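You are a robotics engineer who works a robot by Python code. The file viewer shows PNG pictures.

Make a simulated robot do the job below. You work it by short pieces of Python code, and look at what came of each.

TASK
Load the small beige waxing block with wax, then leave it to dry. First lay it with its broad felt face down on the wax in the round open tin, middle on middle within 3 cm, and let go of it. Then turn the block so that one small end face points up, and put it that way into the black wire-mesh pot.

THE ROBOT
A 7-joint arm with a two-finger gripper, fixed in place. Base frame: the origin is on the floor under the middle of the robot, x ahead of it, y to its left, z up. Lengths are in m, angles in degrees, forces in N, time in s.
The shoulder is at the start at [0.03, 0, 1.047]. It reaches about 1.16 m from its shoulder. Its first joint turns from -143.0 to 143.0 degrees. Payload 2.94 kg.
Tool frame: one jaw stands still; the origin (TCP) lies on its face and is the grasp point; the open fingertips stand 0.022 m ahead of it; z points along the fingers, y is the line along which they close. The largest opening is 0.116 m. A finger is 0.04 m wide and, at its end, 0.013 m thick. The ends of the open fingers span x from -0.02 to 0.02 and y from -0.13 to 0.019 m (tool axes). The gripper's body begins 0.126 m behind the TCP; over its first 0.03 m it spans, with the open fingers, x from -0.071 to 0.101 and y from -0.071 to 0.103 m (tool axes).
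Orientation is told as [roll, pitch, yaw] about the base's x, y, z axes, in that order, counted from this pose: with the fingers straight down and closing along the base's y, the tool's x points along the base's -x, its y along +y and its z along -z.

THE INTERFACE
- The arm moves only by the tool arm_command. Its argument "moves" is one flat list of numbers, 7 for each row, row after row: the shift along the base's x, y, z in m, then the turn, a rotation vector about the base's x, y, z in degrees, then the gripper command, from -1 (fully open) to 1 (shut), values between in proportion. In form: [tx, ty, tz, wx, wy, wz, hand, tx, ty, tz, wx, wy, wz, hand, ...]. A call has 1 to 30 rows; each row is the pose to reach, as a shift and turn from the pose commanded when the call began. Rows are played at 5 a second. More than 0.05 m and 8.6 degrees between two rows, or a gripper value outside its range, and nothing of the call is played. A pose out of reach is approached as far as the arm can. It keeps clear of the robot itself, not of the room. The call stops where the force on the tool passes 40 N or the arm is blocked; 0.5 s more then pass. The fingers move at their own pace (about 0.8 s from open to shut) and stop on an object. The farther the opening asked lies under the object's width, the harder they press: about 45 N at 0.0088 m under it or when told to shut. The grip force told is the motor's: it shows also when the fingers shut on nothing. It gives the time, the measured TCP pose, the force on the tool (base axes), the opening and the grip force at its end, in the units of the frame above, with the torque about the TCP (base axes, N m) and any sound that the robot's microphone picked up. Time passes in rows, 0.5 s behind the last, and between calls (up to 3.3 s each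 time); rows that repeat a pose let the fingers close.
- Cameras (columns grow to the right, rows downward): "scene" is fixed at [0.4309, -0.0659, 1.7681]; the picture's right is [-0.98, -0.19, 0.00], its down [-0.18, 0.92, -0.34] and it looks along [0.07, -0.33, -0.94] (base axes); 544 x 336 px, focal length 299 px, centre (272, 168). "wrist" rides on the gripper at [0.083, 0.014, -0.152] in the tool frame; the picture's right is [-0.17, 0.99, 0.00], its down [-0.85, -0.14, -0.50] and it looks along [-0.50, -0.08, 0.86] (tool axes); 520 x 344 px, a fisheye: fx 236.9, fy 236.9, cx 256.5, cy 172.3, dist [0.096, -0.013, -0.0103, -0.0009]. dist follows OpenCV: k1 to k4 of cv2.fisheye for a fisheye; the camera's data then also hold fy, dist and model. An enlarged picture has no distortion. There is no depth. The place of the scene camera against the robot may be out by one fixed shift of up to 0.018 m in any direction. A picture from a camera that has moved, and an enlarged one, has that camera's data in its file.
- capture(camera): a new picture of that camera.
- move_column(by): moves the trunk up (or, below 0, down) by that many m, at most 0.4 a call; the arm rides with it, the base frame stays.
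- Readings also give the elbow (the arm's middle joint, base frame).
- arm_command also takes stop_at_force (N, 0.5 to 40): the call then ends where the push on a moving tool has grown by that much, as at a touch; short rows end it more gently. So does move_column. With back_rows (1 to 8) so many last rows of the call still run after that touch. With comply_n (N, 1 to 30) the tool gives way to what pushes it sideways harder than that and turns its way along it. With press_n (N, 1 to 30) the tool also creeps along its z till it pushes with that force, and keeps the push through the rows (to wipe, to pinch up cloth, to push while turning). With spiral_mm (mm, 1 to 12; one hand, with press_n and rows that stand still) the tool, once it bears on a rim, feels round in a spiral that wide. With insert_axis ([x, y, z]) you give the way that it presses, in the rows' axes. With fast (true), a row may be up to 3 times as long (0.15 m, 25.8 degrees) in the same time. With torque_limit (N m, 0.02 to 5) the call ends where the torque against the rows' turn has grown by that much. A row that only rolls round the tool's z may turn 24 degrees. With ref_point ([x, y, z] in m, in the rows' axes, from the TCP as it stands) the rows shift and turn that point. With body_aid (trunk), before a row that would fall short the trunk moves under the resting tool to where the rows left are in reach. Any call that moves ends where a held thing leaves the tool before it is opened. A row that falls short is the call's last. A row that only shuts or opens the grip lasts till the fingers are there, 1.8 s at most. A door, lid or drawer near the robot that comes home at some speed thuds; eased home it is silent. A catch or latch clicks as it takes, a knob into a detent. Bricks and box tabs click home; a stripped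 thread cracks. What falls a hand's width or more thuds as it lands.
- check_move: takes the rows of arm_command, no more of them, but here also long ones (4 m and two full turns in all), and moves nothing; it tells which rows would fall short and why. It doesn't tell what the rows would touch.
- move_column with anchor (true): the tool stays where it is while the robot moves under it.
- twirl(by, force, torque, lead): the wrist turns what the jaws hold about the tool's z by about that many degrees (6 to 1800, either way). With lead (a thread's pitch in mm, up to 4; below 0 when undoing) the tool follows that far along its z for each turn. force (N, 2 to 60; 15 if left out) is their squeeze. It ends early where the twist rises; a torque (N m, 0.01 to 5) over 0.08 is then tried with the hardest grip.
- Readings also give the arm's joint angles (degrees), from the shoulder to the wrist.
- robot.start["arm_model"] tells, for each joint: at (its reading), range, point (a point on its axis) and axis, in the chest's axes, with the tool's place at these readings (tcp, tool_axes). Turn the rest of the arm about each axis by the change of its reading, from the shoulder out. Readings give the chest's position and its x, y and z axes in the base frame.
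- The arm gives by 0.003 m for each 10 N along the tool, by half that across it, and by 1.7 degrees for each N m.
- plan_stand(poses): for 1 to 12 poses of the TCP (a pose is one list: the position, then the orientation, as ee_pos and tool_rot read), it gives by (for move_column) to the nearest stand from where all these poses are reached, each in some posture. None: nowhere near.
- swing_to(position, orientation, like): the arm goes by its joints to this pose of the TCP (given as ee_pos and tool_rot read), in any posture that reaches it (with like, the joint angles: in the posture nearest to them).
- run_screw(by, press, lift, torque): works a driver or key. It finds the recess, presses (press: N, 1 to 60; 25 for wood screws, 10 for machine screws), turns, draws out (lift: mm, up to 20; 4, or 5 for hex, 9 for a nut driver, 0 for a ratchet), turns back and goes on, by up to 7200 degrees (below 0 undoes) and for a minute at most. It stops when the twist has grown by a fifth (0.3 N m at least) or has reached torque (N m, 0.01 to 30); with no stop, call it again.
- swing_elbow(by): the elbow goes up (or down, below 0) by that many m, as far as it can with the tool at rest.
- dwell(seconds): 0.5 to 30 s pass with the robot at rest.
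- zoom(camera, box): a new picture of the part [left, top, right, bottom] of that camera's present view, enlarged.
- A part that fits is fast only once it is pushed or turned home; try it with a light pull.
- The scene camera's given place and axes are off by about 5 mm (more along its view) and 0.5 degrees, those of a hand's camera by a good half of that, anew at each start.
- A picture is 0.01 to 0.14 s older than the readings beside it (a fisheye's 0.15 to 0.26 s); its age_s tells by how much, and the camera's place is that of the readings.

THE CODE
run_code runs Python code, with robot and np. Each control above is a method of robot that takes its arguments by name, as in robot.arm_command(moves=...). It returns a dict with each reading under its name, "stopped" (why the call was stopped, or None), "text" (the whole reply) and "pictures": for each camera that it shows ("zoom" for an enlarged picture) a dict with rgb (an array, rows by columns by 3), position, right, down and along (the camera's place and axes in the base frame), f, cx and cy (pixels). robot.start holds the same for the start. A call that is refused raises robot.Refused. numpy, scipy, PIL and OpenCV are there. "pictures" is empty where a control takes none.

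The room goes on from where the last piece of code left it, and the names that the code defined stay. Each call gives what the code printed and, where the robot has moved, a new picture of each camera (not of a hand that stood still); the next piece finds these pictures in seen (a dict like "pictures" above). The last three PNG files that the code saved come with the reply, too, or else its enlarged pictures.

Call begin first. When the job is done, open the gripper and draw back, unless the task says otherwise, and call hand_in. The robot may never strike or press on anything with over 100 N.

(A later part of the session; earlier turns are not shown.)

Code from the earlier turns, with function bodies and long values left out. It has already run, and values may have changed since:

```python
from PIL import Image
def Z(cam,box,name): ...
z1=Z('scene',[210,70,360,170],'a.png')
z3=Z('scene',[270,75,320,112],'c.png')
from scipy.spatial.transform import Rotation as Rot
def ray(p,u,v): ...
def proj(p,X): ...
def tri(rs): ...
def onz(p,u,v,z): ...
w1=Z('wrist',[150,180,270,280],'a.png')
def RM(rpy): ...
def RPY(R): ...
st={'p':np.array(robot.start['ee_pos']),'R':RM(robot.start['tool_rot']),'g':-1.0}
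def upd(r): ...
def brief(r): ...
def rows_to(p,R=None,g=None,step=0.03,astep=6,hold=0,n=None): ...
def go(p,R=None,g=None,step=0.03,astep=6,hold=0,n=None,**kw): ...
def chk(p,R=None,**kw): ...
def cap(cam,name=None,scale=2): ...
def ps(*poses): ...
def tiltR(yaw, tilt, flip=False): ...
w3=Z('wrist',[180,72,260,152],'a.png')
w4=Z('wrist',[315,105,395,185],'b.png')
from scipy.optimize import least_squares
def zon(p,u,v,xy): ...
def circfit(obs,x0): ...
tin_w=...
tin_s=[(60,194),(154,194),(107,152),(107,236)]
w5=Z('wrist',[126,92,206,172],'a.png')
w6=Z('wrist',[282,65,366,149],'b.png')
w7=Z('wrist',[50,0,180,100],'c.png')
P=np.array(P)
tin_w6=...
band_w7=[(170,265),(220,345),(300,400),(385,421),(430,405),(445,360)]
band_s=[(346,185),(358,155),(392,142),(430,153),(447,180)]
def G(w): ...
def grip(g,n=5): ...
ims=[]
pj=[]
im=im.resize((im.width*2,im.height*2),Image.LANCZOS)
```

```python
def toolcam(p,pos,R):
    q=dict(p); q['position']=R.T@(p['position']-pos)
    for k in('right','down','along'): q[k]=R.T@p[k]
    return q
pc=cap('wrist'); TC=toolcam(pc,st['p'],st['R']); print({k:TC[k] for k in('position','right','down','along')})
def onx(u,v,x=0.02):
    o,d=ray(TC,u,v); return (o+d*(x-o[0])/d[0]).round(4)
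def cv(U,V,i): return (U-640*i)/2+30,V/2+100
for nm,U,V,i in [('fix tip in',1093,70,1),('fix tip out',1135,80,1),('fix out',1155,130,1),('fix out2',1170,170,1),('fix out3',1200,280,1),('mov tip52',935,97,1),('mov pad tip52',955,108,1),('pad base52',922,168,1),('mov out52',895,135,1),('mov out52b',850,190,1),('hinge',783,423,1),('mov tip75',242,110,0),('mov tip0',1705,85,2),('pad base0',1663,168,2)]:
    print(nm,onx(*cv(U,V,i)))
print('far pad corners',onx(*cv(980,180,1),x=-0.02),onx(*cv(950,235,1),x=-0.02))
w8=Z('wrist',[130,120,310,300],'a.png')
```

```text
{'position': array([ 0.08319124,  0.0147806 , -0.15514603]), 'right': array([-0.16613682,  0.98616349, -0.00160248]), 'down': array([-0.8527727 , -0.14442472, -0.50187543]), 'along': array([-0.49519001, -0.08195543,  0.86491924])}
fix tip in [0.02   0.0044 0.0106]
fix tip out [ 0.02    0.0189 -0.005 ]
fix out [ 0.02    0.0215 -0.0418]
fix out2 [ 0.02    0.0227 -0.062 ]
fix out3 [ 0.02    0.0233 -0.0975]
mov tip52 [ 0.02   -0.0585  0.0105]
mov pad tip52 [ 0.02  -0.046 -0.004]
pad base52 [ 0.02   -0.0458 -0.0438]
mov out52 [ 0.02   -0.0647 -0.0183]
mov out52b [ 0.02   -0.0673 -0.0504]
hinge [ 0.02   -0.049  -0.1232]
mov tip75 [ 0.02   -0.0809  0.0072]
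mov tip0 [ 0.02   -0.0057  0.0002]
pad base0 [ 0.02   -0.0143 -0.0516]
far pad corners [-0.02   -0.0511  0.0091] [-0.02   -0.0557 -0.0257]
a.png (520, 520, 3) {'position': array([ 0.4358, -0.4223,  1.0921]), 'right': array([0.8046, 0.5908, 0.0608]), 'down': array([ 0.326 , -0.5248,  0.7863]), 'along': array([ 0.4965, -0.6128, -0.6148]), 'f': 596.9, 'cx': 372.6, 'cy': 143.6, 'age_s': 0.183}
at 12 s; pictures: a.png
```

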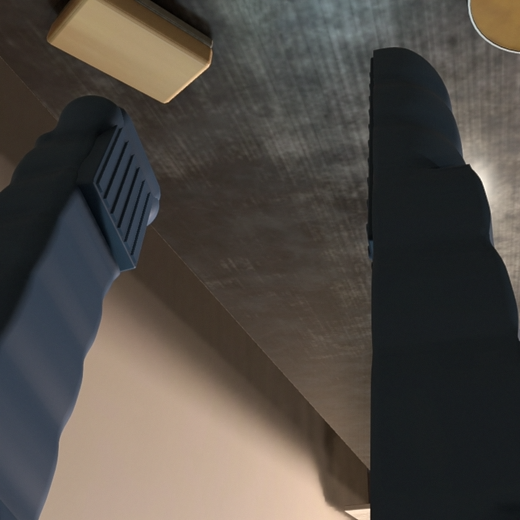

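```python
B=np.array([0.481,-0.713,0.806]); hb=-11.5
Rg=tiltR(hb,30)
pg=np.array([B[0],B[1],0.813])+Rg[:,1]*0.027
pre=pg+Rg[:,1]*0.009-Rg[:,2]*0.06
up=pre+[0,0,0.07]
r=chk(up,Rg); r2=chk(pg,Rg)
if 'short' not in r['text']:
    go(up,Rg)
    r=chk(pre,Rg); r2=chk(pg,Rg)
    if 'short' not in r['text']:
        go(pre,Rg,step=0.015,hold=3)
```

```text
every row is in reach
every row is in reach
{'time_s': 13.8, 'stopped': None, 'ee_pos': [0.4592, -0.6718, 0.9365], 'tool_rot': [0.4, -30.1, -11.6], 'ft_force': [-0.2, -0.5, -0.6], 'ft_torque': [-0.02, 0.02, 0.0], 'gripper_width': 0.0755, 'gripper_force': 0.0, 'joint angles': [43.1, 27.8, 17.0, 2.6, 24.7, 24.6, -70.6], 'elbow': [0.2389, -0.4316, 1.2596]}
["joints allow a turn about the tool's z of: [240.0, -110.0]"]
every row is in reach
every row is in reach
{'time_s': 15.5, 'stopped': None, 'ee_pos': [0.458, -0.6737, 0.8637], 'tool_rot': [0.1, -29.9, -11.5], 'ft_force': [-1.1, -0.5, -0.6], 'ft_torque': [-0.04, 0.0, 0.02], 'gripper_width': 0.0755, 'gripper_force': 0.1, 'joint angles': [43.6, 30.2, 16.7, 2.7, 29.7, 22.7, -74.3], 'elbow': [0.2433, -0.4345, 1.2037]}
['mean force: [-0.09, -0.1, -0.47]', "joints allow a turn about the tool's z of: [240.0, -110.0]"]
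at 16 s; pictures: scene, wrist
```

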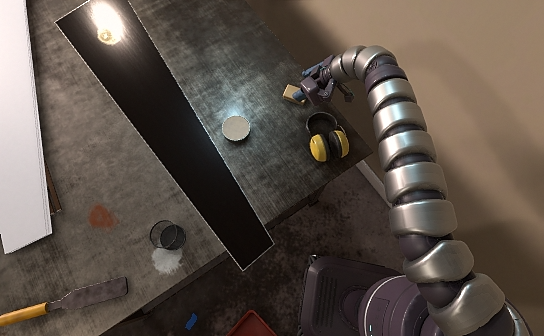

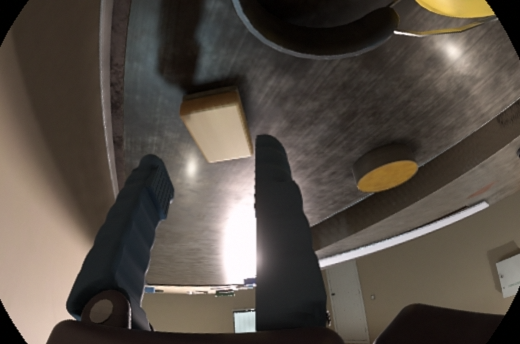

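```python
W3=cap('wrist')
w9=Z('wrist',[165,70,275,180],'a.png')
print([proj(w9,x).round() for x in P])
z6=Z('scene',[270,45,380,135],'b.png')
band_W3=[(236,10),(260,40),(300,56),(330,59),(370,50),(395,32)]
for z in (0.82,0.83,0.84,0.85):
    print(z,[onz(W3,*c,z)[:2].round(3).tolist() for c in band_W3],'\n   ',[onz(w7,*c,z)[:2].round(3).tolist() for c in band_w7])
print(tri([ray(w7,435,305),ray(W3,395,32)]))
```

```text
a.png (520, 520, 3) {'position': array([ 0.3154, -0.6287,  0.9554]), 'right': array([0.3364, 0.9381, 0.0832]), 'down': array([ 0.4481, -0.2371,  0.862 ]), 'along': array([ 0.8283, -0.2527, -0.5   ]), 'f': 1031.8, 'cx': 434.8, 'cy': 485.0, 'age_s': 0.192}
[array([224., 440.]), array([ 91., 225.]), array([350., 181.]), array([416., 412.])]
b.png (336, 544, 3) {'position': array([ 0.4309, -0.0659,  1.7681]), 'right': array([-0.9809, -0.1946,  0.    ]), 'down': array([-0.1833,  0.9242, -0.335 ]), 'along': array([ 0.0652, -0.3286, -0.9422]), 'f': 1117.7, 'cx': 74.1, 'cy': 459.2, 'age_s': 0.047}
0.82 [[0.367, -0.647], [0.39, -0.641], [0.411, -0.621], [0.42, -0.601], [0.421, -0.572], [0.41, -0.554]] 
    [[0.313, -0.605], [0.33, -0.633], [0.363, -0.643], [0.401, -0.631], [0.418, -0.609], [0.418, -0.581]]
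0.83 [[0.363, -0.646], [0.385, -0.64], [0.404, -0.621], [0.412, -0.603], [0.413, -0.577], [0.403, -0.56]] 
    [[0.317, -0.599], [0.334, -0.625], [0.366, -0.635], [0.402, -0.624], [0.419, -0.602], [0.419, -0.575]]
0.84 [[0.359, -0.644], [0.379, -0.639], [0.397, -0.622], [0.404, -0.605], [0.405, -0.581], [0.396, -0.565]] 
    [[0.322, -0.592], [0.338, -0.617], [0.368, -0.627], [0.403, -0.616], [0.419, -0.595], [0.419, -0.569]]
0.85 [[0.355, -0.643], [0.374, -0.638], [0.389, -0.622], [0.397, -0.607], [0.397, -0.585], [0.389, -0.571]] 
    [[0.326, -0.585], [0.341, -0.609], [0.371, -0.618], [0.405, -0.608], [0.42, -0.588], [0.42, -0.563]]
(array([ 0.40769235, -0.55620175,  0.82379095]), [0.0001, 0.0001])
at 16 s; pictures: a.png, b.png
```

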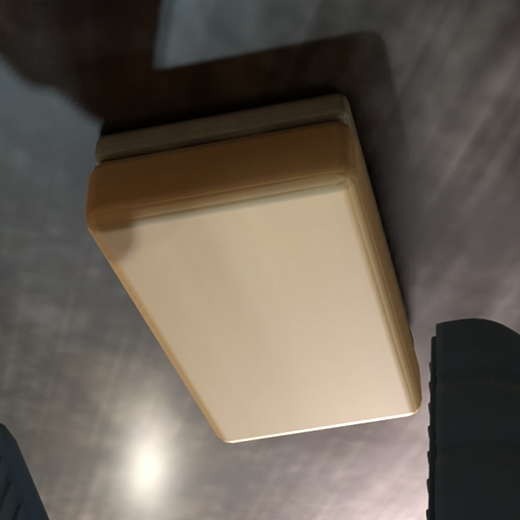

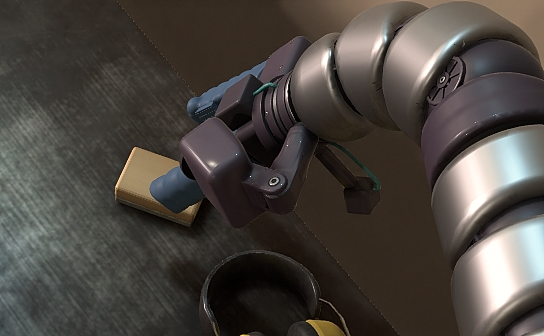

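```python
r=go(pg+Rg[:,1]*0.007,Rg,step=0.01,hold=2,stop_at_force=5)
w10=Z('wrist',[140,110,300,270],'a.png')
```

```text
{'time_s': 18.4, 'stopped': "stopped in row 6: the force on the tool changed by as much as was asked; the commanded pose now lies on the row's line, as far along as the tool got", 'ee_pos': [0.4846, -0.6774, 0.8211], 'tool_rot': [-0.4, -29.8, -11.2], 'ft_force': [0.4, -0.5, -0.2], 'ft_torque': [0.05, 0.01, -0.05], 'gripper_width': 0.0755, 'gripper_force': 0.1, 'joint angles': [49.5, 32.4, 11.3, 0.7, 31.0, 22.5, -69.0], 'elbow': [0.2541, -0.4417, 1.1549]}
["joints allow a turn about the tool's z of: [240.0, -110.0]", "stopped in row 6: the force on the tool changed by as much as was asked; the commanded pose now lies on the row's line, as far along as the tool got"]
a.png (520, 520, 3) {'position': array([ 0.3411, -0.6342,  0.9107]), 'right': array([0.3368, 0.9383, 0.0783]), 'down': array([ 0.4513, -0.2339,  0.8611]), 'along': array([ 0.8263, -0.2547, -0.5023]), 'f': 699.5, 'cx': 383.7, 'cy': 198.7, 'age_s': 0.186}
at 18 s; pictures: scene, wrist, a.png
```

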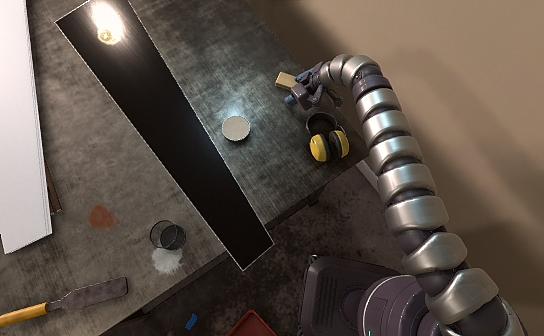

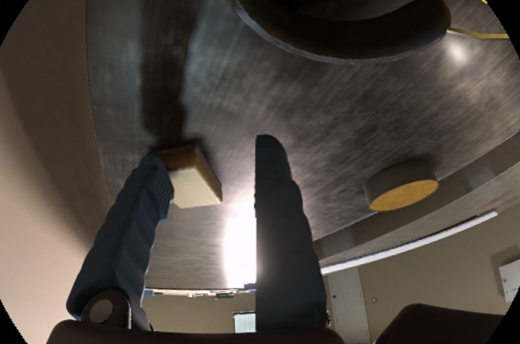

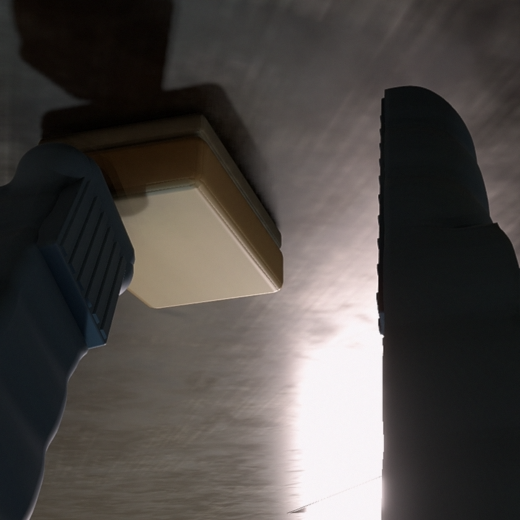

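```python
z7=Z('scene',[260,55,350,115],'a.png')
print(st['last']['text'])
Q=[onz(w10,*c,0.806) for c in [(195,184),(281,290),(156,308)]]
print(Q)
print('bottom',onz(w10,203,115,0.782))
print('TCP',st['p'],'moving tip',st['p']+st['R']@[0,-0.078,0.02])
```

```text
a.png (336, 544, 3) {'position': array([ 0.4309, -0.0659,  1.7681]), 'right': array([-0.9809, -0.1946,  0.    ]), 'down': array([-0.1833,  0.9242, -0.335 ]), 'along': array([ 0.0652, -0.3286, -0.9422]), 'f': 1676.6, 'cx': 87.2, 'cy': 632.8, 'age_s': 0.041}
time_s: 18.4
ee_pos: [0.4846, -0.6774, 0.8211]
tool_rot: [-0.4, -29.8, -11.2]
ft_force: [0.4, -0.5, -0.2]
ft_torque: [0.05, 0.01, -0.05]
gripper_width: 0.0755
gripper_force: 0.1
joint angles: [49.5, 32.4, 11.3, 0.7, 31.0, 22.5, -69.0]
elbow: [0.2541, -0.4417, 1.1549]
joints allow a turn about the tool's z of: [240.0, -110.0]
trunk travel left (down, up): [-0.214, 0.276]
chest position: [0.0011, -0.0033, 1.1207]
chest axes: [[1.0, -0.0002, -0.0014], [0.0002, 1.0, 0.0028], [0.0014, -0.0028, 1.0]]
stopped in row 6: the force on the tool changed by as much as was asked; the commanded pose now lies on the row's line, as far along as the tool got
[array([ 0.48146074, -0.73143411,  0.806     ]), array([ 0.55909413, -0.74453034,  0.806     ]), array([ 0.55068861, -0.79306734,  0.806     ])]
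bottom [ 0.48208864 -0.73071022  0.782     ]
TCP [ 0.4846 -0.6774  0.8211] moving tip [ 0.47890745 -0.75592758  0.80421765]
at 18 s; pictures: a.png
```

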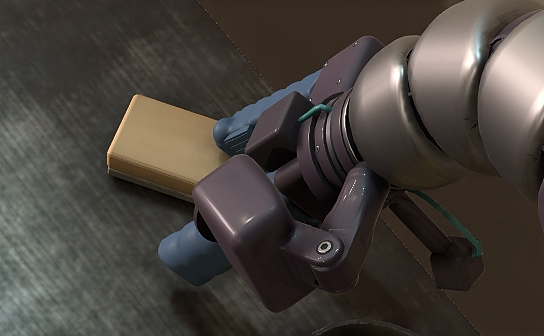

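```python
AM=robot.start['arm_model']
def FK(q):
    Rm=np.eye(3);t=np.zeros(3)
    for i in range(7):
        a=np.array(AM['axis'][i]);p=np.array(AM['point'][i])
        Ri=Rot.from_rotvec(a*np.radians(q[i]-AM['at'][i])).as_matrix()
        t=t+Rm@(p-Ri@p);Rm=Rm@Ri
    return Rm@np.array(AM['tcp'])+t, Rm@np.array(AM['tool_axes']).T
def JAC(q):
    p,R=FK(q);J=[]
    for i in range(7):
        d=np.array(q,float);d[i]+=0.01;p2,R2=FK(d)
        J.append(np.r_[(p2-p),0.3*Rot.from_matrix(R2@R.T).as_rotvec()]/np.radians(0.01)/np.linalg.norm(AM['axis'][i]))
    return np.array(J).T
qa=np.array([43.6, 30.2, 16.7, 2.7, 29.7, 22.7, -74.3]);qb=np.array([49.5, 32.4, 11.3, 0.7, 31.0, 22.5, -69.0])
for s in np.linspace(0,1,5):
    q=qa+(qb-qa)*s; print(FK(q)[0]+[0.001,-0.003,1.125],np.linalg.svd(JAC(q))[1].round(3))
print(np.linalg.svd(JAC(AM['at']))[1].round(3))
r=go(st['p']-st['R'][:,2]*0.01+[0,0,0.005],Rg,step=0.005,hold=1)
r=go(st['p']-st['R'][:,2]*0.03+[0,0,0.03],Rg,step=0.01,hold=2)
w11=Z('wrist',[130,80,270,220],'a.png')
```

```text
[ 0.40118763 -0.56905903  0.78896936] [1.041 0.998 0.428 0.243 0.144 0.029]
[ 0.40249049 -0.56808912  0.78114455] [1.045 1.007 0.425 0.242 0.145 0.026]
[ 0.40453794 -0.56581982  0.77322372] [1.049 1.016 0.422 0.242 0.146 0.022]
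[ 0.40731252 -0.5622614   0.7652806 ] [1.053 1.023 0.419 0.241 0.147 0.018]
[ 0.41079628 -0.55743101  0.75740134] [1.058 1.029 0.416 0.24  0.147 0.015]
[0.8   0.68  0.497 0.326 0.203 0.091]
{'time_s': 19.6, 'stopped': None, 'ee_pos': [0.4793, -0.6764, 0.8363], 'tool_rot': [-0.1, -29.9, -11.5], 'ft_force': [0.2, -0.2, -1.0], 'ft_torque': [0.02, 0.04, -0.01], 'gripper_width': 0.0755, 'gripper_force': 0.1, 'joint angles': [48.9, 31.3, 12.0, 1.7, 30.2, 22.3, -70.2], 'elbow': [0.2488, -0.4407, 1.1754]}
["joints allow a turn about the tool's z of: [240.0, -110.0]"]
{'time_s': 21.2, 'stopped': None, 'ee_pos': [0.4624, -0.6734, 0.8902], 'tool_rot': [0.3, -30.2, -11.8], 'ft_force': [0.3, -0.1, -0.8], 'ft_torque': [-0.01, -0.01, -0.01], 'gripper_width': 0.0755, 'gripper_force': 0.1, 'joint angles': [47.8, 28.0, 13.7, 4.1, 26.6, 22.3, -71.8], 'elbow': [0.2383, -0.4373, 1.2311]}
['mean force: [-0.01, 0.56, -0.14]', "joints allow a turn about the tool's z of: [240.0, -100.0]"]
a.png (520, 520, 3) {'position': array([ 0.3211, -0.6289,  0.9812]), 'right': array([0.3373, 0.9374, 0.087 ]), 'down': array([ 0.4422, -0.2394,  0.8644]), 'along': array([ 0.8311, -0.2532, -0.4953]), 'f': 790.1, 'cx': 473.0, 'cy': 346.2, 'age_s': 0.173}
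at 21 s; pictures: scene, wrist, a.png
```

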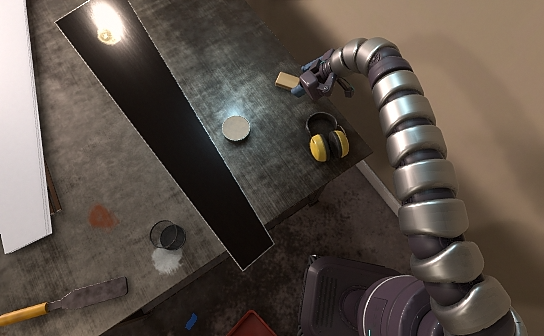

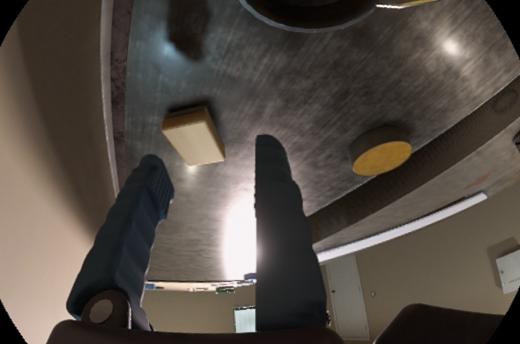

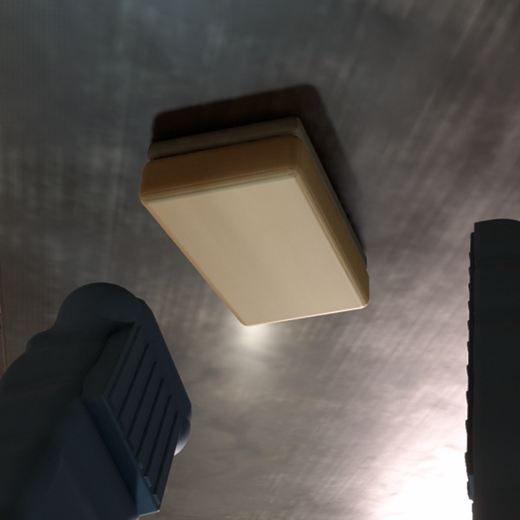

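```python
P2=np.array([onz(w11,*c,0.806) for c in [(245,325),(142,201),(297,170),(368,305)]]);print(P2,P2.mean(0))
data=[([61.1, 8.3, 15.0, 19.8, -28.0, 24.8, -66.7],[0.1349,-0.4971,1.0998],[0.1,0,-0.1],[0.0524,-0.3073,1.5027],1.1316),
([37.0, 22.5, 26.1, 8.4, 16.1, 21.0, -83.0],[0.3941, -0.6455, 0.944],[-0.2, -32.9, -11.7],[0.1792, -0.4099, 1.3002],None),
([39.0, 17.2, 7.4, 16.8, -10.0, 12.8, -1.0],[0.5198, -0.5282, 0.9805],[0.1, -22.2, -44.9],[0.3063, -0.3125, 1.3923],None),
([43.1, 27.8, 17.0, 2.6, 24.7, 24.6, -70.6],[0.4592, -0.6718, 0.9365],[0.4, -30.1, -11.6],[0.2389, -0.4316, 1.2596],None),
([43.6, 30.2, 16.7, 2.7, 29.7, 22.7, -74.3],[0.458, -0.6737, 0.8637],[0.1, -29.9, -11.5],[0.2433, -0.4345, 1.2037],None),
([49.5, 32.4, 11.3, 0.7, 31.0, 22.5, -69.0],[0.4846, -0.6774, 0.8211],[-0.4, -29.8, -11.2],[0.2541, -0.4417, 1.1549],1.1207),
([47.8, 28.0, 13.7, 4.1, 26.6, 22.3, -71.8],[0.4624, -0.6734, 0.8902],[0.3, -30.2, -11.8],[0.2383, -0.4373, 1.2311],st['last']['chest position'][2])]
def Rx(a):c,s=np.cos(a),np.sin(a);return np.array([[1,0,0],[0,c,-s],[0,s,c]])
def Ry(a):c,s=np.cos(a),np.sin(a);return np.array([[c,0,s],[0,1,0],[-s,0,c]])
def Rz(a):c,s=np.cos(a),np.sin(a);return np.array([[c,-s,0],[s,c,0],[0,0,1]])
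def FK2(q,L,cz=0,full=False):
    q=np.radians(q);p=np.array([0.0307,0,cz+L[0]]);R=Rz(-q[0]);pts=[];means=[]
    def seg(n,Rj,l,last):
        nonlocal p,R
        m=[]
        for i in range(n):
            m.append(p.copy());pts.append(p.copy());R=R@Rj;p=p+R[:,2]*(l if i<n-1 else last)
        means.append(np.mean(m,0))
    seg(3,Ry(q[1]),L[1],L[2]);seg(2,Rx(q[2]),L[3],L[4]);seg(4,Ry(q[3]),L[5],L[6]);R=R@Rz(q[4]);seg(3,Ry(q[5]),L[7],L[8]);R=R@Rz(q[6])
    if full:return p,R,pts,means
    return p,R
L0=[0.06,0.07,0.07,0.07,0.07,0.07,0.1,0.05,0.25]
for d in data:
    p,R=FK2(d[0],L0);print(Rot.from_matrix(R.T@RM(d[2])).as_rotvec(degrees=True).round(1))
```

```text
[[ 0.55376559 -0.79561833  0.806     ]
 [ 0.4754787  -0.78160052  0.806     ]
 [ 0.48389268 -0.7300957   0.806     ]
 [ 0.56336612 -0.74485383  0.806     ]] [ 0.51912577 -0.7630421   0.806     ]
[-0.2  0.1  0.1]
[-0.2  0.1  0.1]
[-0.   0.1  0. ]
[-0.  -0.   0.2]
[-0.1  0.1  0.1]
[ 0.2  0.2 -0.1]
[-0.2  0.3  0.2]
at 21 s; pictures: none, as the robot has not moved
```

```python
def res(x):
    L=x[:9];e=[]
    for i,d in enumerate(data):
        cz=d[4] if d[4] else x[9+i]
        p,R,pts,m=FK2(d[0],L,cz,True);e+=list(p-d[1])
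        if not d[4]: e.append(0.05*(cz-1.1316))
    p,R,pts,m=FK2(AM['at'],L,0,True)
    for a,b in zip(m,[1,2,3,5]): e+=list(a-np.array(AM['point'][b])-[0.0012,-0.0022,0])
    e+=list(0.005*(L-np.array(L0)))+list(1e-4*(x[9:]-1.13))
    return np.array(e)
s=least_squares(res,np.r_[L0,[1.13]*7]);LL=s.x[:9];print(s.x.round(4),np.abs(s.fun).max())
lo=np.array([r[0] for r in AM['range']]);hi=np.array([r[1] for r in AM['range']]);gain=np.array([1,3,2,4,1,3,1])
def J2(q):
    p,R=FK2(q,LL);J=[]
    for i in range(7):
        d=np.array(q,float);d[i]+=0.01;p2,R2=FK2(d,LL)
        J.append(np.r_[(p2-p),0.3*Rot.from_matrix(R2@R.T).as_rotvec()]/np.radians(0.01)/gain[i])
    return np.array(J).T
def IK(p,R,q0,cz):
    def f(q):
        a,b=FK2(q,LL,cz);return np.r_[a-p,0.3*Rot.from_matrix(b@R.T).as_rotvec(),1e-5*(q-q0)*gain]
    s=least_squares(f,np.clip(q0,lo+.01,hi-.01),bounds=(lo,hi));return s.x,np.linalg.norm(s.fun[:6])
for d in data: print(np.linalg.svd(J2(d[0]))[1].round(3))
for s_ in np.linspace(0,1,5): print(FK2(qa+(qb-qa)*s_,LL,1.125)[0].round(4))
B=np.array([0.519,-0.763,0.806]);hb=-10.3
for cz in (1.12,1.02,0.92):
  for h,t in [(hb,30),(hb,40),(hb,50),(hb,60),(hb-90,45)]:
    R=tiltR(h,t);q,e=IK(B+R[:,1]*0.027+[0,0,.007],R,np.array(data[-1][0]),cz);print(cz,h,t,q.round(0),round(e,4),np.linalg.svd(J2(q))[1][-1].round(3))
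```

```text
[ 0.072   0.0344  0.0812  0.0878 -0.0196  0.1191 -0.0366  0.1572  0.1835
  1.13    1.1259  1.1174  1.1341  1.1325  1.13    1.13  ] 0.07558807025999657
[0.877 0.726 0.494 0.319 0.209 0.067]
[1.064 1.005 0.464 0.26  0.141 0.061]
[1.087 0.889 0.477 0.292 0.119 0.06 ]
[1.153 1.103 0.417 0.262 0.161 0.049]
[1.162 1.123 0.423 0.252 0.152 0.048]
[1.197 1.163 0.411 0.249 0.155 0.037]
[1.15  1.118 0.424 0.264 0.152 0.048]
[ 0.4563 -0.6717  0.8562]
[ 0.4622 -0.6732  0.8495]
[ 0.4688 -0.6735  0.8426]
[ 0.4762 -0.6727  0.8354]
[ 0.4842 -0.6707  0.8281]
1.12 -10.3 30 [ 63.  37.   2.  -7.  26.  25. -57.] 0.0463 0.009
1.12 -10.3 40 [ 65.  37.   3.  -5.  38.  22. -67.] 0.0374 0.01
1.12 -10.3 50 [ 66.  37.   3.  -3.  52.  20. -80.] 0.0336 0.012
1.12 -10.3 60 [ 67.  37.   4.  -0.  69.  19. -96.] 0.0355 0.014
1.12 -100.3 45 [ 48.  37.  -3.  -4. -43.  19.  70.] 0.0617 0.01
1.02 -10.3 30 [ 64.  36.   2. -10.  26.  30. -51.] 0.0303 0.0
1.02 -10.3 40 [ 66.  36.   3.  -8.  36.  27. -58.] 0.0184 0.0
1.02 -10.3 50 [ 68.  37.   3.  -7.  47.  25. -67.] 0.0108 0.0
1.02 -10.3 60 [ 69.  37.   4.  -5.  61.  23. -80.] 0.0081 0.002
1.02 -100.3 45 [ 47.  37.  -3.  -8. -39.  24.  60.] 0.0408 0.0
0.92 -10.3 30 [ 64.  34.   3. -11.  26.  33. -48.] 0.0263 0.0
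0.92 -10.3 40 [ 66.  34.   4.  -9.  36.  30. -53.] 0.012 0.0
0.92 -10.3 50 [ 67.  34.   4.  -7.  46.  27. -61.] 0.0011 0.0
0.92 -10.3 60 [ 61.  31.  10.  -0.  61.  24. -82.] 0.0 0.022
0.92 -100.3 45 [ 47.  34.  -3.  -8. -38.  27.  55.] 0.0322 0.0
at 21 s; pictures: none, as the robot has not moved
```

```python
rad=np.array([B[0]-0.03,B[1],0]);rad/=np.linalg.norm(rad)
for h,t,fl in [(hb,30,0),(hb,35,0),(hb,40,0),(hb,45,0),(hb,50,0),(hb,55,0),(hb,60,0)]:
    R=tiltR(h,t,fl);p=B+R[:,1]*0.027+[0,0,.007]
    print(h,t,[ps((p+rad*e,R)) for e in (0,0.01,0.02,0.03,0.045,0.06,0.08)])
```

```text
-10.3 30 [None, None, None, None, None, None, None]
-10.3 35 [None, None, None, None, None, None, None]
-10.3 40 [None, None, None, None, None, None, None]
-10.3 45 [None, None, None, None, None, None, None]
-10.3 50 [None, None, None, None, None, None, None]
-10.3 55 [None, None, None, None, None, None, None]
-10.3 60 [-0.2, None, None, None, None, None, None]
at 21 s; pictures: scene, wrist
```

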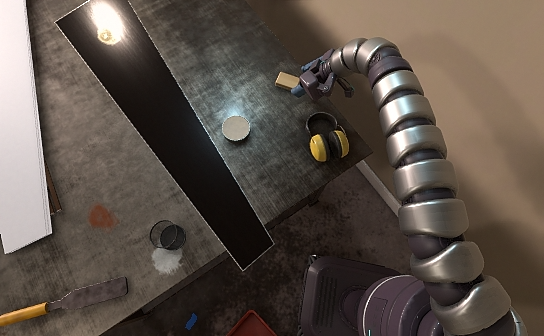

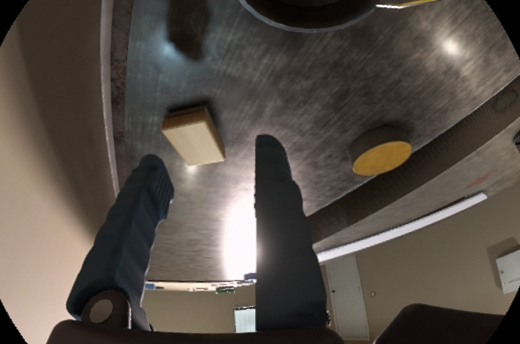

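```python
import time
t0=time.time()
for h in (-10,-20,-30,-40,-57):
  for t in (35,45,55,65):
    R=tiltR(h,t);p=B+R[:,1]*0.027+[0,0,.007]
    out=[]
    for e in (-0.06,-0.03,0,0.03,0.06,0.09):
        b=ps((p+rad*e,R)); out.append(b)
        if b is None: break
    print(h,t,out)
print(time.time()-t0)
```

```text
-10 35 [0.0, None]
-10 45 [0.0, -0.1, None]
-10 55 [0.0, 0.0, None]
-10 65 [0.0, -0.1, -0.2, None]
-20 35 [0.0, 0.0, None]
-20 45 [0.0, 0.0, -0.1, None]
-20 55 [0.0, 0.0, 0.0, -0.2, None]
-20 65 [0.0, 0.0, 0.0, -0.1, None]
-30 35 [0.0, 0.0, None]
-30 45 [0.0, 0.0, 0.0, None]
-30 55 [0.0, 0.0, 0.0, 0.0, None]
-30 65 [0.0, 0.0, 0.0, -0.1, -0.1, None]
-40 35 [0.0, 0.0, -0.1, None]
-40 45 [0.0, 0.0, 0.0, -0.1, None]
-40 55 [0.0, 0.0, 0.0, 0.0, -0.1, None]
-40 65 [0.0, 0.0, 0.0, 0.0, -0.1, -0.2]
-57 35 [0.0, 0.0, -0.1, None]
-57 45 [0.0, 0.0, 0.0, -0.1, None]
-57 55 [0.0, 0.0, 0.0, 0.0, -0.1, None]
-57 65 [0.0, 0.0, 0.0, 0.0, -0.1, -0.1]
6.995634078979492
at 21 s; pictures: scene, wrist
```

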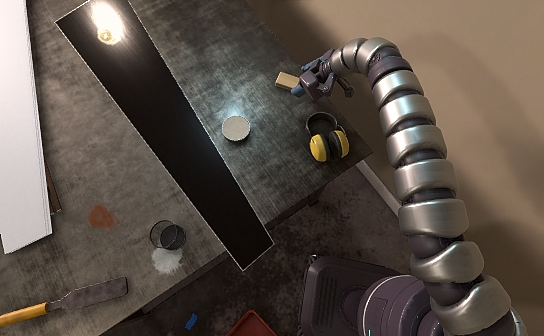

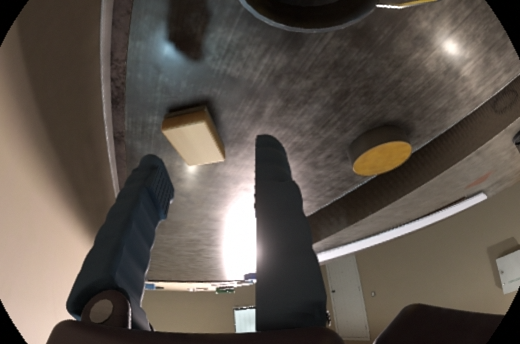

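```python
Rh=tiltR(-35,45)
r=go([0.47,-0.62,0.99],Rh,step=0.02,astep=4)
def roll(deg,n=None):
    n=n or int(np.ceil(abs(deg)/8)); z=st['R'][:,2]
    m=[]
    for i in range(n): m+=[0,0,0]+[float(x) for x in z*deg*(i+1)/n]+[st['g']]
    c=robot.check_move(moves=m); print(c['text'])
    if 'short' in c['text']: return None
    r=robot.arm_command(moves=m);upd(r);brief(r);return r
r=roll(180)
r=robot.move_column(by=-0.15,anchor=True);upd(r);brief(r);print(r['chest position'])
```

```text
{'time_s': 23.1, 'stopped': None, 'ee_pos': [0.4719, -0.6206, 0.9908], 'tool_rot': [0.1, -45.2, -35.3], 'ft_force': [0.0, -0.7, 0.3], 'ft_torque': [0.01, -0.07, 0.02], 'gripper_width': 0.0755, 'gripper_force': 0.0, 'joint angles': [42.4, 15.8, 20.7, 20.0, 26.3, 4.2, -72.5], 'elbow': [0.179, -0.3689, 1.3542]}
["joints allow a turn about the tool's z of: [270.0, -120.0]"]
every row is in reach
{'time_s': 28.1, 'stopped': None, 'ee_pos': [0.4712, -0.6201, 0.9913], 'tool_rot': [0.1, 45.3, 144.6], 'ft_force': [0.2, 0.3, 0.0], 'ft_torque': [-0.03, -0.04, -0.02], 'gripper_width': 0.0755, 'gripper_force': 0.1, 'joint angles': [60.3, 16.2, 2.7, 21.8, 80.6, 5.9, 76.2], 'elbow': [0.2092, -0.3623, 1.3731]}
["joints allow a turn about the tool's z of: [90.0, -300.0]"]
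{'time_s': 30.9, 'stopped': None, 'ee_pos': [0.4713, -0.6198, 0.9909], 'tool_rot': [0.4, 45.2, 145.0], 'ft_force': [-0.6, -0.5, -0.6], 'ft_torque': [0.0, 0.0, -0.02], 'gripper_width': 0.0755, 'gripper_force': 0.1, 'joint angles': [77.3, 12.0, -12.8, 18.6, 65.1, 12.1, 116.9], 'elbow': [0.2153, -0.3024, 1.3029]}
[0.0002, -0.0028, 0.9707]
at 31 s; pictures: scene, wrist
```

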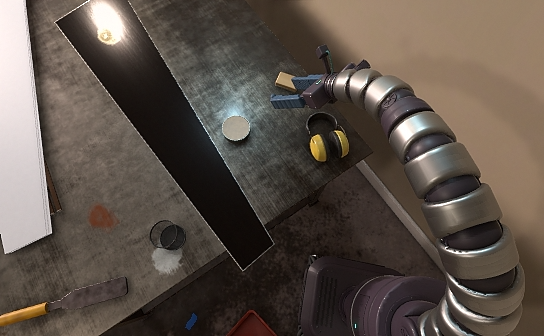

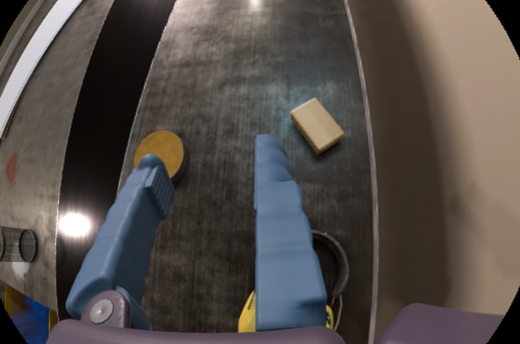

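```python
w12=Z('wrist',[277,86,357,166],'a.png');print([proj(w12,x).round() for x in P2])
def hv(h): return np.array([np.cos(np.radians(h)),np.sin(np.radians(h)),0])
c0=np.array([0.487,-0.80,0.815])
for h in (-35,-45,-55):
  for t in (45,50,55,60):
    R=tiltR(h,t,True);p=c0+0.018*hv(h)
    out=[]
    for e in (0,0.02,0.04,0.06,0.08):
        b=ps((p+rad*e,R)); out.append(b)
        if b is None: break
    print(h,t,out)
```

```text
a.png (520, 520, 3) {'position': array([ 0.4233, -0.6013,  1.16  ]), 'right': array([-0.6662, -0.737 , -0.1138]), 'down': array([-0.6988,  0.6702, -0.2502]), 'along': array([ 0.2607, -0.0872, -0.9615]), 'f': 1397.0, 'cx': -121.5, 'cy': 553.7, 'age_s': 0.171}
[array([223.,  80.]), array([402., 294.]), array([239., 401.]), array([ 68., 175.])]
-35 45 [None]
-35 50 [0.0, None]
-35 55 [0.0, None]
-35 60 [0.0, 0.0, None]
-45 45 [0.0, None]
-45 50 [0.0, None]
-45 55 [0.0, 0.0, None]
-45 60 [0.0, 0.0, 0.0, None]
-55 45 [0.1, None]
-55 50 [0.0, 0.0, None]
-55 55 [0.0, 0.0, 0.0, None]
-55 60 [0.0, 0.0, 0.0, None]
at 31 s; pictures: scene, wrist, a.png
```

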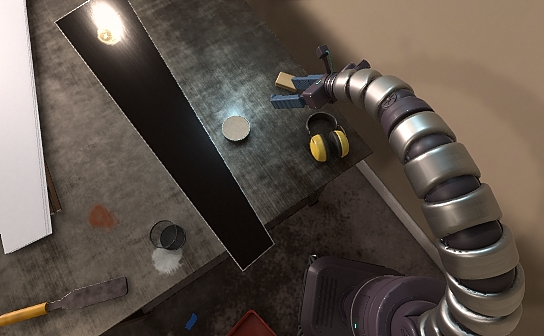

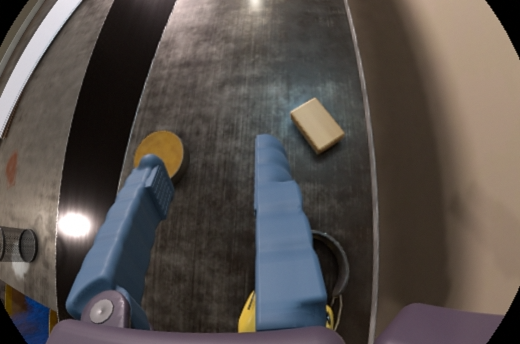

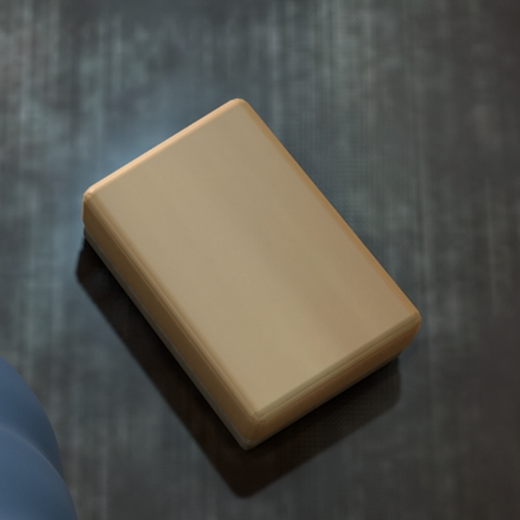

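```python
def corr(p,x):
    Rc=np.array([p['right'],p['down'],p['along']]).T
    U,_,Vt=np.linalg.svd(Rc);Rc=U@Vt
    q=dict(p);q['position']=p['position']+Rc@x[3:6];Rn=Rc@Rot.from_rotvec(x[:3]).as_matrix()
    q['right'],q['down'],q['along']=Rn.T;return q
def corners(b,l,w,z):
    u=hv(b[2]);v=hv(b[2]+90);c=np.array([b[0],b[1],z])
    return [c+u*l/2-v*w/2,c-u*l/2-v*w/2,c-u*l/2+v*w/2,c+u*l/2+v*w/2]
obs=[(0,w1,[(200,313),(186,222),(269,223),(277,314)]),(0,w3,[(236,435),(118,220),(357,175),(428,403)]),(0,w5,[(348,417),(92,285),(184,181),(445,336)]),
(0,w9,[(226,442),(91,229),(347,179),(416,413)]),(1,w11,[(245,325),(142,201),(297,170),(368,305)]),(1,w12,[(238,99),(419,318),(255,421),(86,195)])]
def resb(x):
    e=[]
    for k,p,pts in obs:
        q=corr(p,x[:6]);C=corners(x[6+3*k:9+3*k],x[12],x[13],x[14])
        for X,uv in zip(C,pts):
            o,d=ray(q,*uv);e+=list(np.cross(X-o,d)/(0.0008+0.003*np.linalg.norm(X-o)))
    e+=list(x[:3]/np.radians(0.35))+list(x[3:6]/0.003)
    return np.array(e)
s=least_squares(resb,[0]*6+[0.481,-0.713,-11.5,0.519,-0.763,-10.3,0.081,0.051,0.806],x_scale='jac');CX=s.x[:6]
print(np.degrees(CX[:3]),CX[3:],s.x[6:].round(4),np.abs(s.fun).max())
TC2=corr(TC,CX);TCo=TC;TC=TC2;print(onx(*cv(1093,70,1)),onx(255,250));TC=TCo;print(onx(255,250))
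```

```text
[-0.09091093 -0.31386678  0.06805582] [-6.66591930e-05 -3.03002240e-03 -2.02357983e-03] [  0.4775  -0.7129 -11.4596   0.5155  -0.7633 -10.644    0.0808   0.0515
   0.8045] 1.0100074656402722
[0.02   0.0034 0.0194] [ 0.02    0.0031 -0.096 ]
[ 0.02    0.0037 -0.0989]
at 31 s; pictures: none, as the robot has not moved
```

```python
B=np.array([0.5155,-0.7633,0.8045]);hb=-10.6
Rp=tiltR(-55,52,True);p0=np.array([0.4915,-0.813,0.815])
r=chk(p0+[0,0,0.12],Rp,g=-1)
if 'short' not in r['text']:
    go(p0+[0,0,0.12],Rp,g=-1,step=0.02,astep=4)
    r=chk(p0,Rp,step=0.01)
    if 'short' not in r['text']:
        go(p0+[0,0,0.06],Rp,step=0.008,hold=2)
z8=Z('scene',[255,45,365,135],'a.png')
```

```text
every row is in reach
{'time_s': 33.6, 'stopped': None, 'ee_pos': [0.4906, -0.8136, 0.9363], 'tool_rot': [-0.4, 51.8, 125.3], 'ft_force': [0.6, -0.2, 0.5], 'ft_torque': [0.03, 0.02, -0.02], 'gripper_width': 0.1158, 'gripper_force': 0.1, 'joint angles': [67.3, 23.6, -3.2, 6.5, 12.9, 10.6, 166.5], 'elbow': [0.2425, -0.4234, 1.1691]}
["joints allow a turn about the tool's z of: [10.0, -350.0]"]
every row is in reach
{'time_s': 36.0, 'stopped': None, 'ee_pos': [0.4922, -0.8127, 0.8739], 'tool_rot': [0.0, 52.3, 124.4], 'ft_force': [-0.7, 0.7, 0.2], 'ft_torque': [-0.04, 0.0, 0.03], 'gripper_width': 0.1158, 'gripper_force': 0.0, 'joint angles': [55.1, 24.7, 5.1, 7.7, 14.1, 7.9, 159.1], 'elbow': [0.2618, -0.4214, 1.1343]}
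['mean force: [-0.49, -0.42, -0.32]', "joints allow a turn about the tool's z of: [20.0, -360.0]"]
a.png (336, 544, 3) {'position': array([ 0.4309, -0.0659,  1.7681]), 'right': array([-0.9809, -0.1946,  0.    ]), 'down': array([-0.1833,  0.9242, -0.335 ]), 'along': array([ 0.0652, -0.3286, -0.9422]), 'f': 1117.7, 'cx': 130.1, 'cy': 459.2, 'age_s': 0.033}
at 36 s; pictures: scene, wrist, a.png
```

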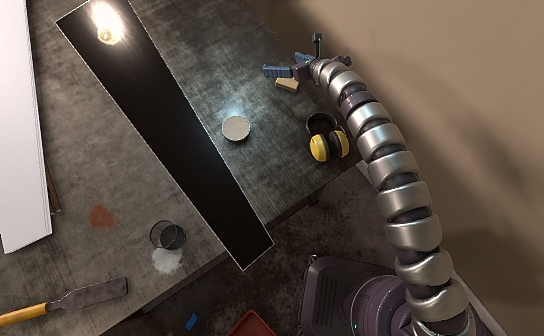

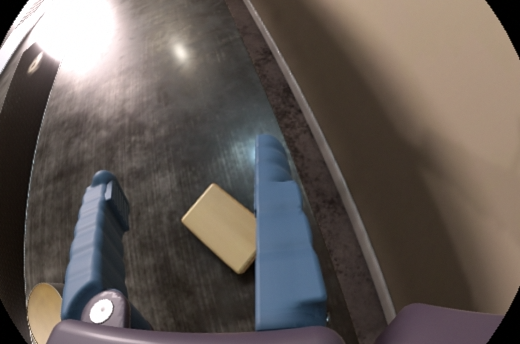

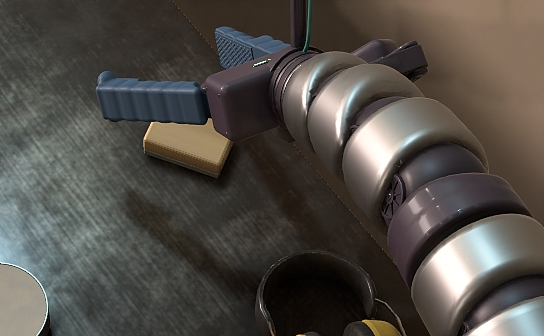

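```python
def q_go(p,R=None,g=None,n=3,hold=0,**kw):
    r=robot.arm_command(moves=rows_to(p,R,g,n=n,hold=hold),**kw)
    if g is not None: st['g']=g
    upd(r);print(r['ee_pos'],r['tool_rot'],r['ft_force'],r['gripper_width'],r['joint angles'],r['stopped']);return r
for dz in (0.05,0.04,0.03,0.02):
    r=q_go(p0+[0,0,dz],Rp,stop_at_force=4)
    if r['stopped']:break
w13=Z('wrist',[140,120,310,290],'a.png')
```

```text
[0.4916, -0.8125, 0.865] [0.2, 52.1, 125.0] [0.1, 0.9, 0.9] 0.1158 [55.8, 25.0, 4.7, 7.8, 16.1, 7.6, 157.0] None
[0.4923, -0.8129, 0.8546] [0.2, 52.1, 125.5] [0.2, -0.7, -0.2] 0.1158 [56.6, 25.2, 4.3, 7.9, 18.1, 7.4, 155.0] None
[0.4896, -0.812, 0.8452] [-0.1, 51.5, 124.7] [-0.2, 0.3, -0.1] 0.1158 [55.9, 25.5, 4.8, 7.7, 17.3, 7.5, 156.0] None
[0.4922, -0.8152, 0.8342] [0.1, 52.2, 125.3] [0.6, -0.3, 0.0] 0.1158 [57.0, 25.9, 4.0, 7.8, 20.0, 6.8, 153.6] None
a.png (520, 520, 3) {'position': array([ 0.4407, -0.7644,  0.9954]), 'right': array([-0.8645, -0.486 , -0.1286]), 'down': array([-0.4142,  0.8335, -0.3656]), 'along': array([ 0.2848, -0.2627, -0.9219]), 'f': 647.5, 'cx': 362.1, 'cy': 153.5, 'age_s': 0.174}
at 41 s; pictures: scene, wrist, a.png
```

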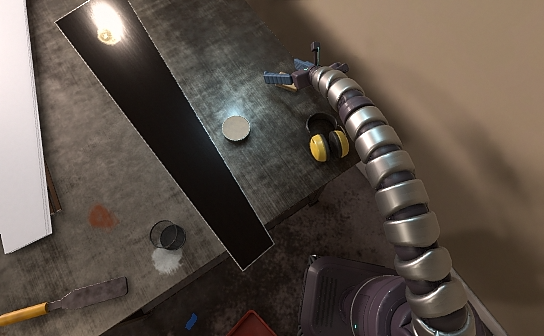

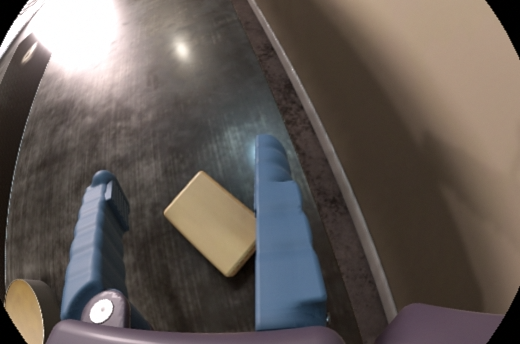

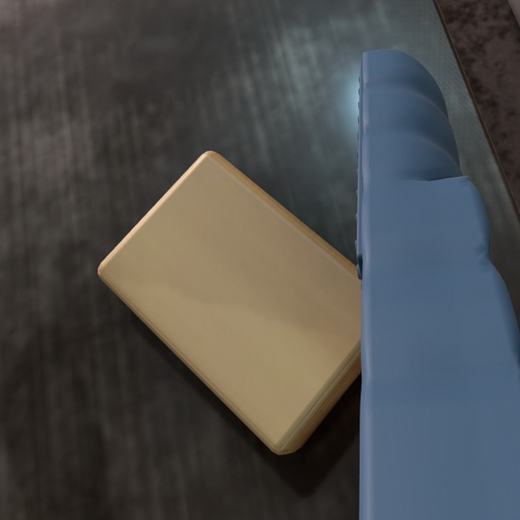

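```python
def blockfit(p,pts,z=0.8045,x0=None):
    q=corr(p,CX)
    def f(b):
        C=corners(b,0.0808,0.0515,z);return np.concatenate([onz(q,*uv,z)[:2]-X[:2] for X,uv in zip(C,pts) if uv is not None])
    s=least_squares(f,x0 or [B[0],B[1],hb],x_scale=[.01,.01,10]);return s.x.round(4),np.abs(s.fun).max().round(4)
print(blockfit(w13,[(211,152),None,(279,451),(99,270)]))
def q_go(p,R=None,g=None,n=3,hold=0,**kw):
    R=st['R'] if R is None else R
    r=robot.arm_command(moves=rows_to(p,R,g,n=n,hold=hold),**kw)
    if g is not None: st['g']=g
    upd(r)
    if not r['stopped']:
        st['p']=0.7*np.array(p)+0.3*st['p']; st['R']=Rot.from_rotvec(0.3*Rot.from_matrix(st['R']@R.T).as_rotvec()).as_matrix()@R
    print(r['ee_pos'],r['tool_rot'],r['ft_force'],r['gripper_width'],r['joint angles'],r['stopped']);return r
for dz in (0.01,0.001):
    r=q_go(p0+[0,0,dz],Rp,stop_at_force=4)
    if r['stopped']:break
if not r['stopped']:
    for d in (0.01,0.02,0.03):
        r=q_go(p0+[0,0,0.001]+hv(60)*d,Rp,stop_at_force=4)
        if r['stopped']:break
w14=Z('wrist',[130,110,310,290],'a.png')
```

```text
(array([  0.5141,  -0.7654, -11.1191]), np.float64(0.0003))
[0.4914, -0.8115, 0.8258] [0.1, 52.2, 125.3] [-0.1, 0.2, 0.1] 0.1158 [57.5, 25.9, 3.6, 8.3, 21.4, 6.2, 152.3] None
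[0.4917, -0.8114, 0.8171] [0.0, 52.2, 125.2] [0.2, 1.6, -0.5] 0.1158 [57.9, 26.2, 3.4, 8.2, 22.4, 6.0, 151.6] None
[0.4973, -0.8042, 0.8169] [-0.2, 51.9, 124.9] [0.4, -1.0, -0.2] 0.1158 [56.4, 25.9, 3.9, 8.6, 20.7, 5.8, 153.2] None
[0.5013, -0.7944, 0.8171] [-0.1, 51.9, 124.9] [0.0, -0.4, 0.0] 0.1158 [55.9, 25.3, 3.8, 9.5, 20.9, 5.0, 153.2] None
[0.5061, -0.7867, 0.8175] [-0.1, 51.8, 125.0] [0.2, -1.2, 0.8] 0.1158 [55.0, 25.0, 3.9, 10.1, 20.3, 4.6, 153.9] None
a.png (520, 520, 3) {'position': array([ 0.4573, -0.7382,  0.9768]), 'right': array([-0.8655, -0.4836, -0.1304]), 'down': array([-0.4138,  0.837 , -0.3581]), 'along': array([ 0.2823, -0.2559, -0.9246]), 'f': 604.1, 'cx': 372.2, 'cy': 173.8, 'age_s': 0.172}
at 47 s; pictures: scene, wrist, a.png
```

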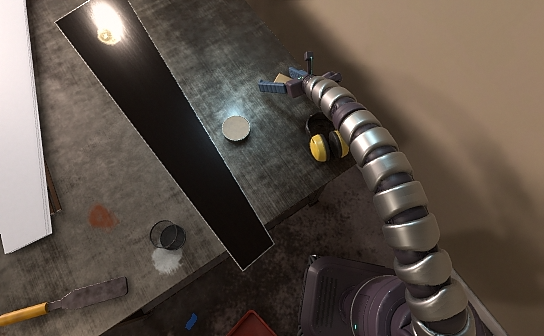

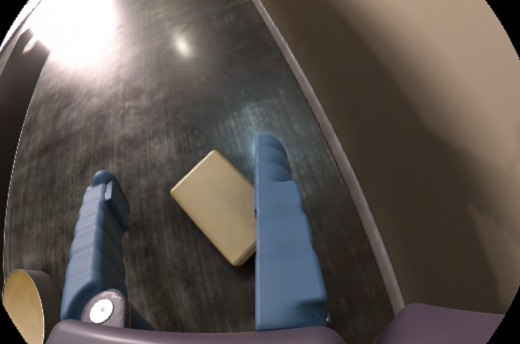

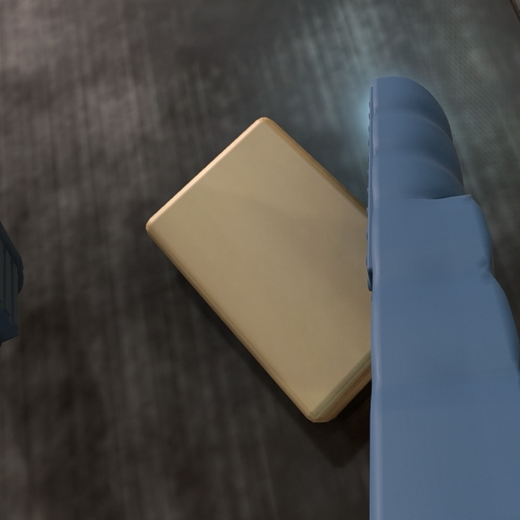

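```python
print(blockfit(w14,[(264,118),None,(313,418),(147,226)]))
p1=p0+[0,0,0.001]+hv(60)*0.03
for d in (0.01,0.02,0.03):
    r=q_go(p1+hv(65)*d,Rp,stop_at_force=4)
    if r['stopped']:break
w15=Z('wrist',[130,110,310,290],'a.png')
z9=Z('scene',[255,55,365,145],'b.png')
```

```text
(array([  0.5233,  -0.7536, -16.0244]), np.float64(0.0003))
[0.5115, -0.7791, 0.8159] [0.0, 51.9, 125.0] [0.2, 0.3, 0.4] 0.1158 [54.4, 24.6, 3.9, 10.8, 20.2, 4.0, 154.3] None
[0.5149, -0.7699, 0.8157] [0.0, 51.7, 124.9] [0.7, -0.6, 0.8] 0.1158 [53.9, 24.1, 3.8, 11.6, 20.4, 3.3, 154.3] None
[0.5201, -0.7599, 0.8151] [-0.1, 51.7, 124.9] [0.7, 1.9, -0.1] 0.1158 [52.8, 23.8, 4.1, 12.2, 19.3, 2.8, 155.4] None
a.png (520, 520, 3) {'position': array([ 0.4692, -0.7112,  0.977 ]), 'right': array([-0.8667, -0.4811, -0.1316]), 'down': array([-0.4111,  0.8385, -0.3576]), 'along': array([ 0.2825, -0.2559, -0.9245]), 'f': 604.1, 'cx': 372.2, 'cy': 173.8, 'age_s': 0.18}
b.png (336, 544, 3) {'position': array([ 0.4309, -0.0659,  1.7681]), 'right': array([-0.9809, -0.1946,  0.    ]), 'down': array([-0.1833,  0.9242, -0.335 ]), 'along': array([ 0.0652, -0.3286, -0.9422]), 'f': 1117.7, 'cx': 130.1, 'cy': 421.9, 'age_s': 0.035}
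at 50 s; pictures: scene, wrist, a.png, b.png
```

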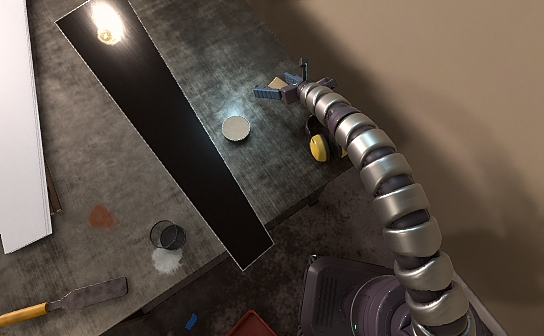

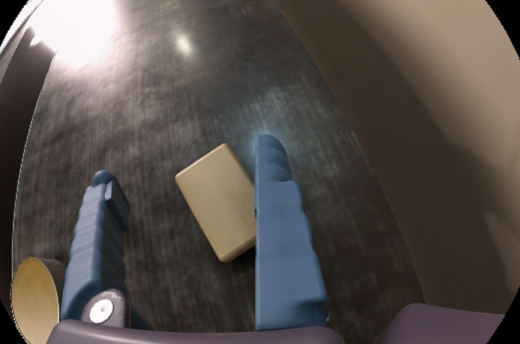

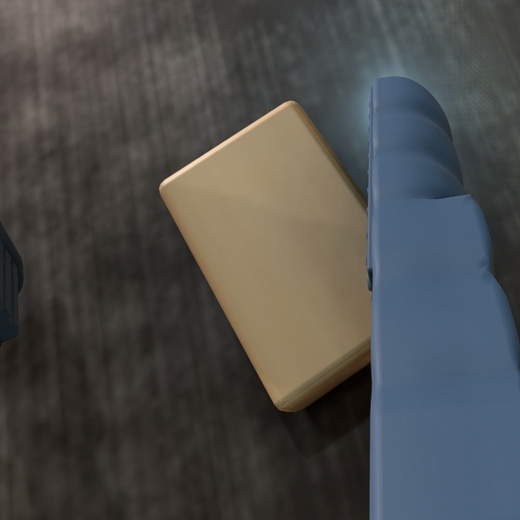

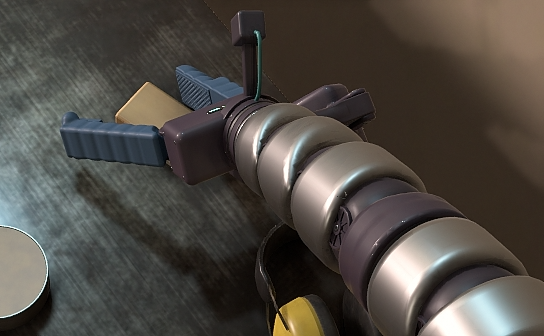

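```python
print(blockfit(w15,[(292,101),None,(281,408),(160,187)]))
p2=p1+hv(65)*0.03
for d in (0.012,0.025):
    r=q_go(p2+hv(65)*d,Rp,stop_at_force=4)
    if r['stopped']:break
p3=p2+hv(65)*0.025
r=q_go(p3+Rp[:,1]*0.012+[0,0,0.004],Rp)
r=q_go(p3+Rp[:,1]*0.016+[0,0,0.02]-Rp[:,2]*0.02,Rp,n=4,hold=2)
w16=Z('wrist',[140,110,300,270],'a.png')
```

```text
(array([  0.5376,  -0.7302, -27.4532]), np.float64(0.0002))
[0.524, -0.7498, 0.8154] [0.1, 52.1, 125.1] [0.8, 0.5, -0.2] 0.1158 [52.4, 23.2, 3.8, 13.3, 20.1, 1.8, 155.0] None
[0.5282, -0.7353, 0.8166] [0.3, 52.2, 125.2] [-0.9, 0.2, 0.0] 0.1158 [50.9, 22.7, 4.3, 14.1, 17.9, 1.1, 157.2] None
[0.5193, -0.7439, 0.8182] [0.3, 52.1, 125.2] [0.6, 0.5, 0.0] 0.1158 [46.5, 22.7, 8.6, 13.5, 21.2, 1.8, 149.1] None
[0.5085, -0.7335, 0.8478] [0.2, 52.2, 125.1] [-0.4, 0.0, 0.4] 0.1158 [49.3, 20.7, 7.0, 15.4, 17.6, 1.3, 153.1] None
a.png (520, 520, 3) {'position': array([ 0.4575, -0.6823,  1.0087]), 'right': array([-0.867 , -0.4813, -0.1289]), 'down': array([-0.4097,  0.8358, -0.3656]), 'along': array([ 0.2837, -0.2642, -0.9218]), 'f': 699.5, 'cx': 383.7, 'cy': 198.7, 'age_s': 0.193}
at 55 s; pictures: scene, wrist, a.png
```

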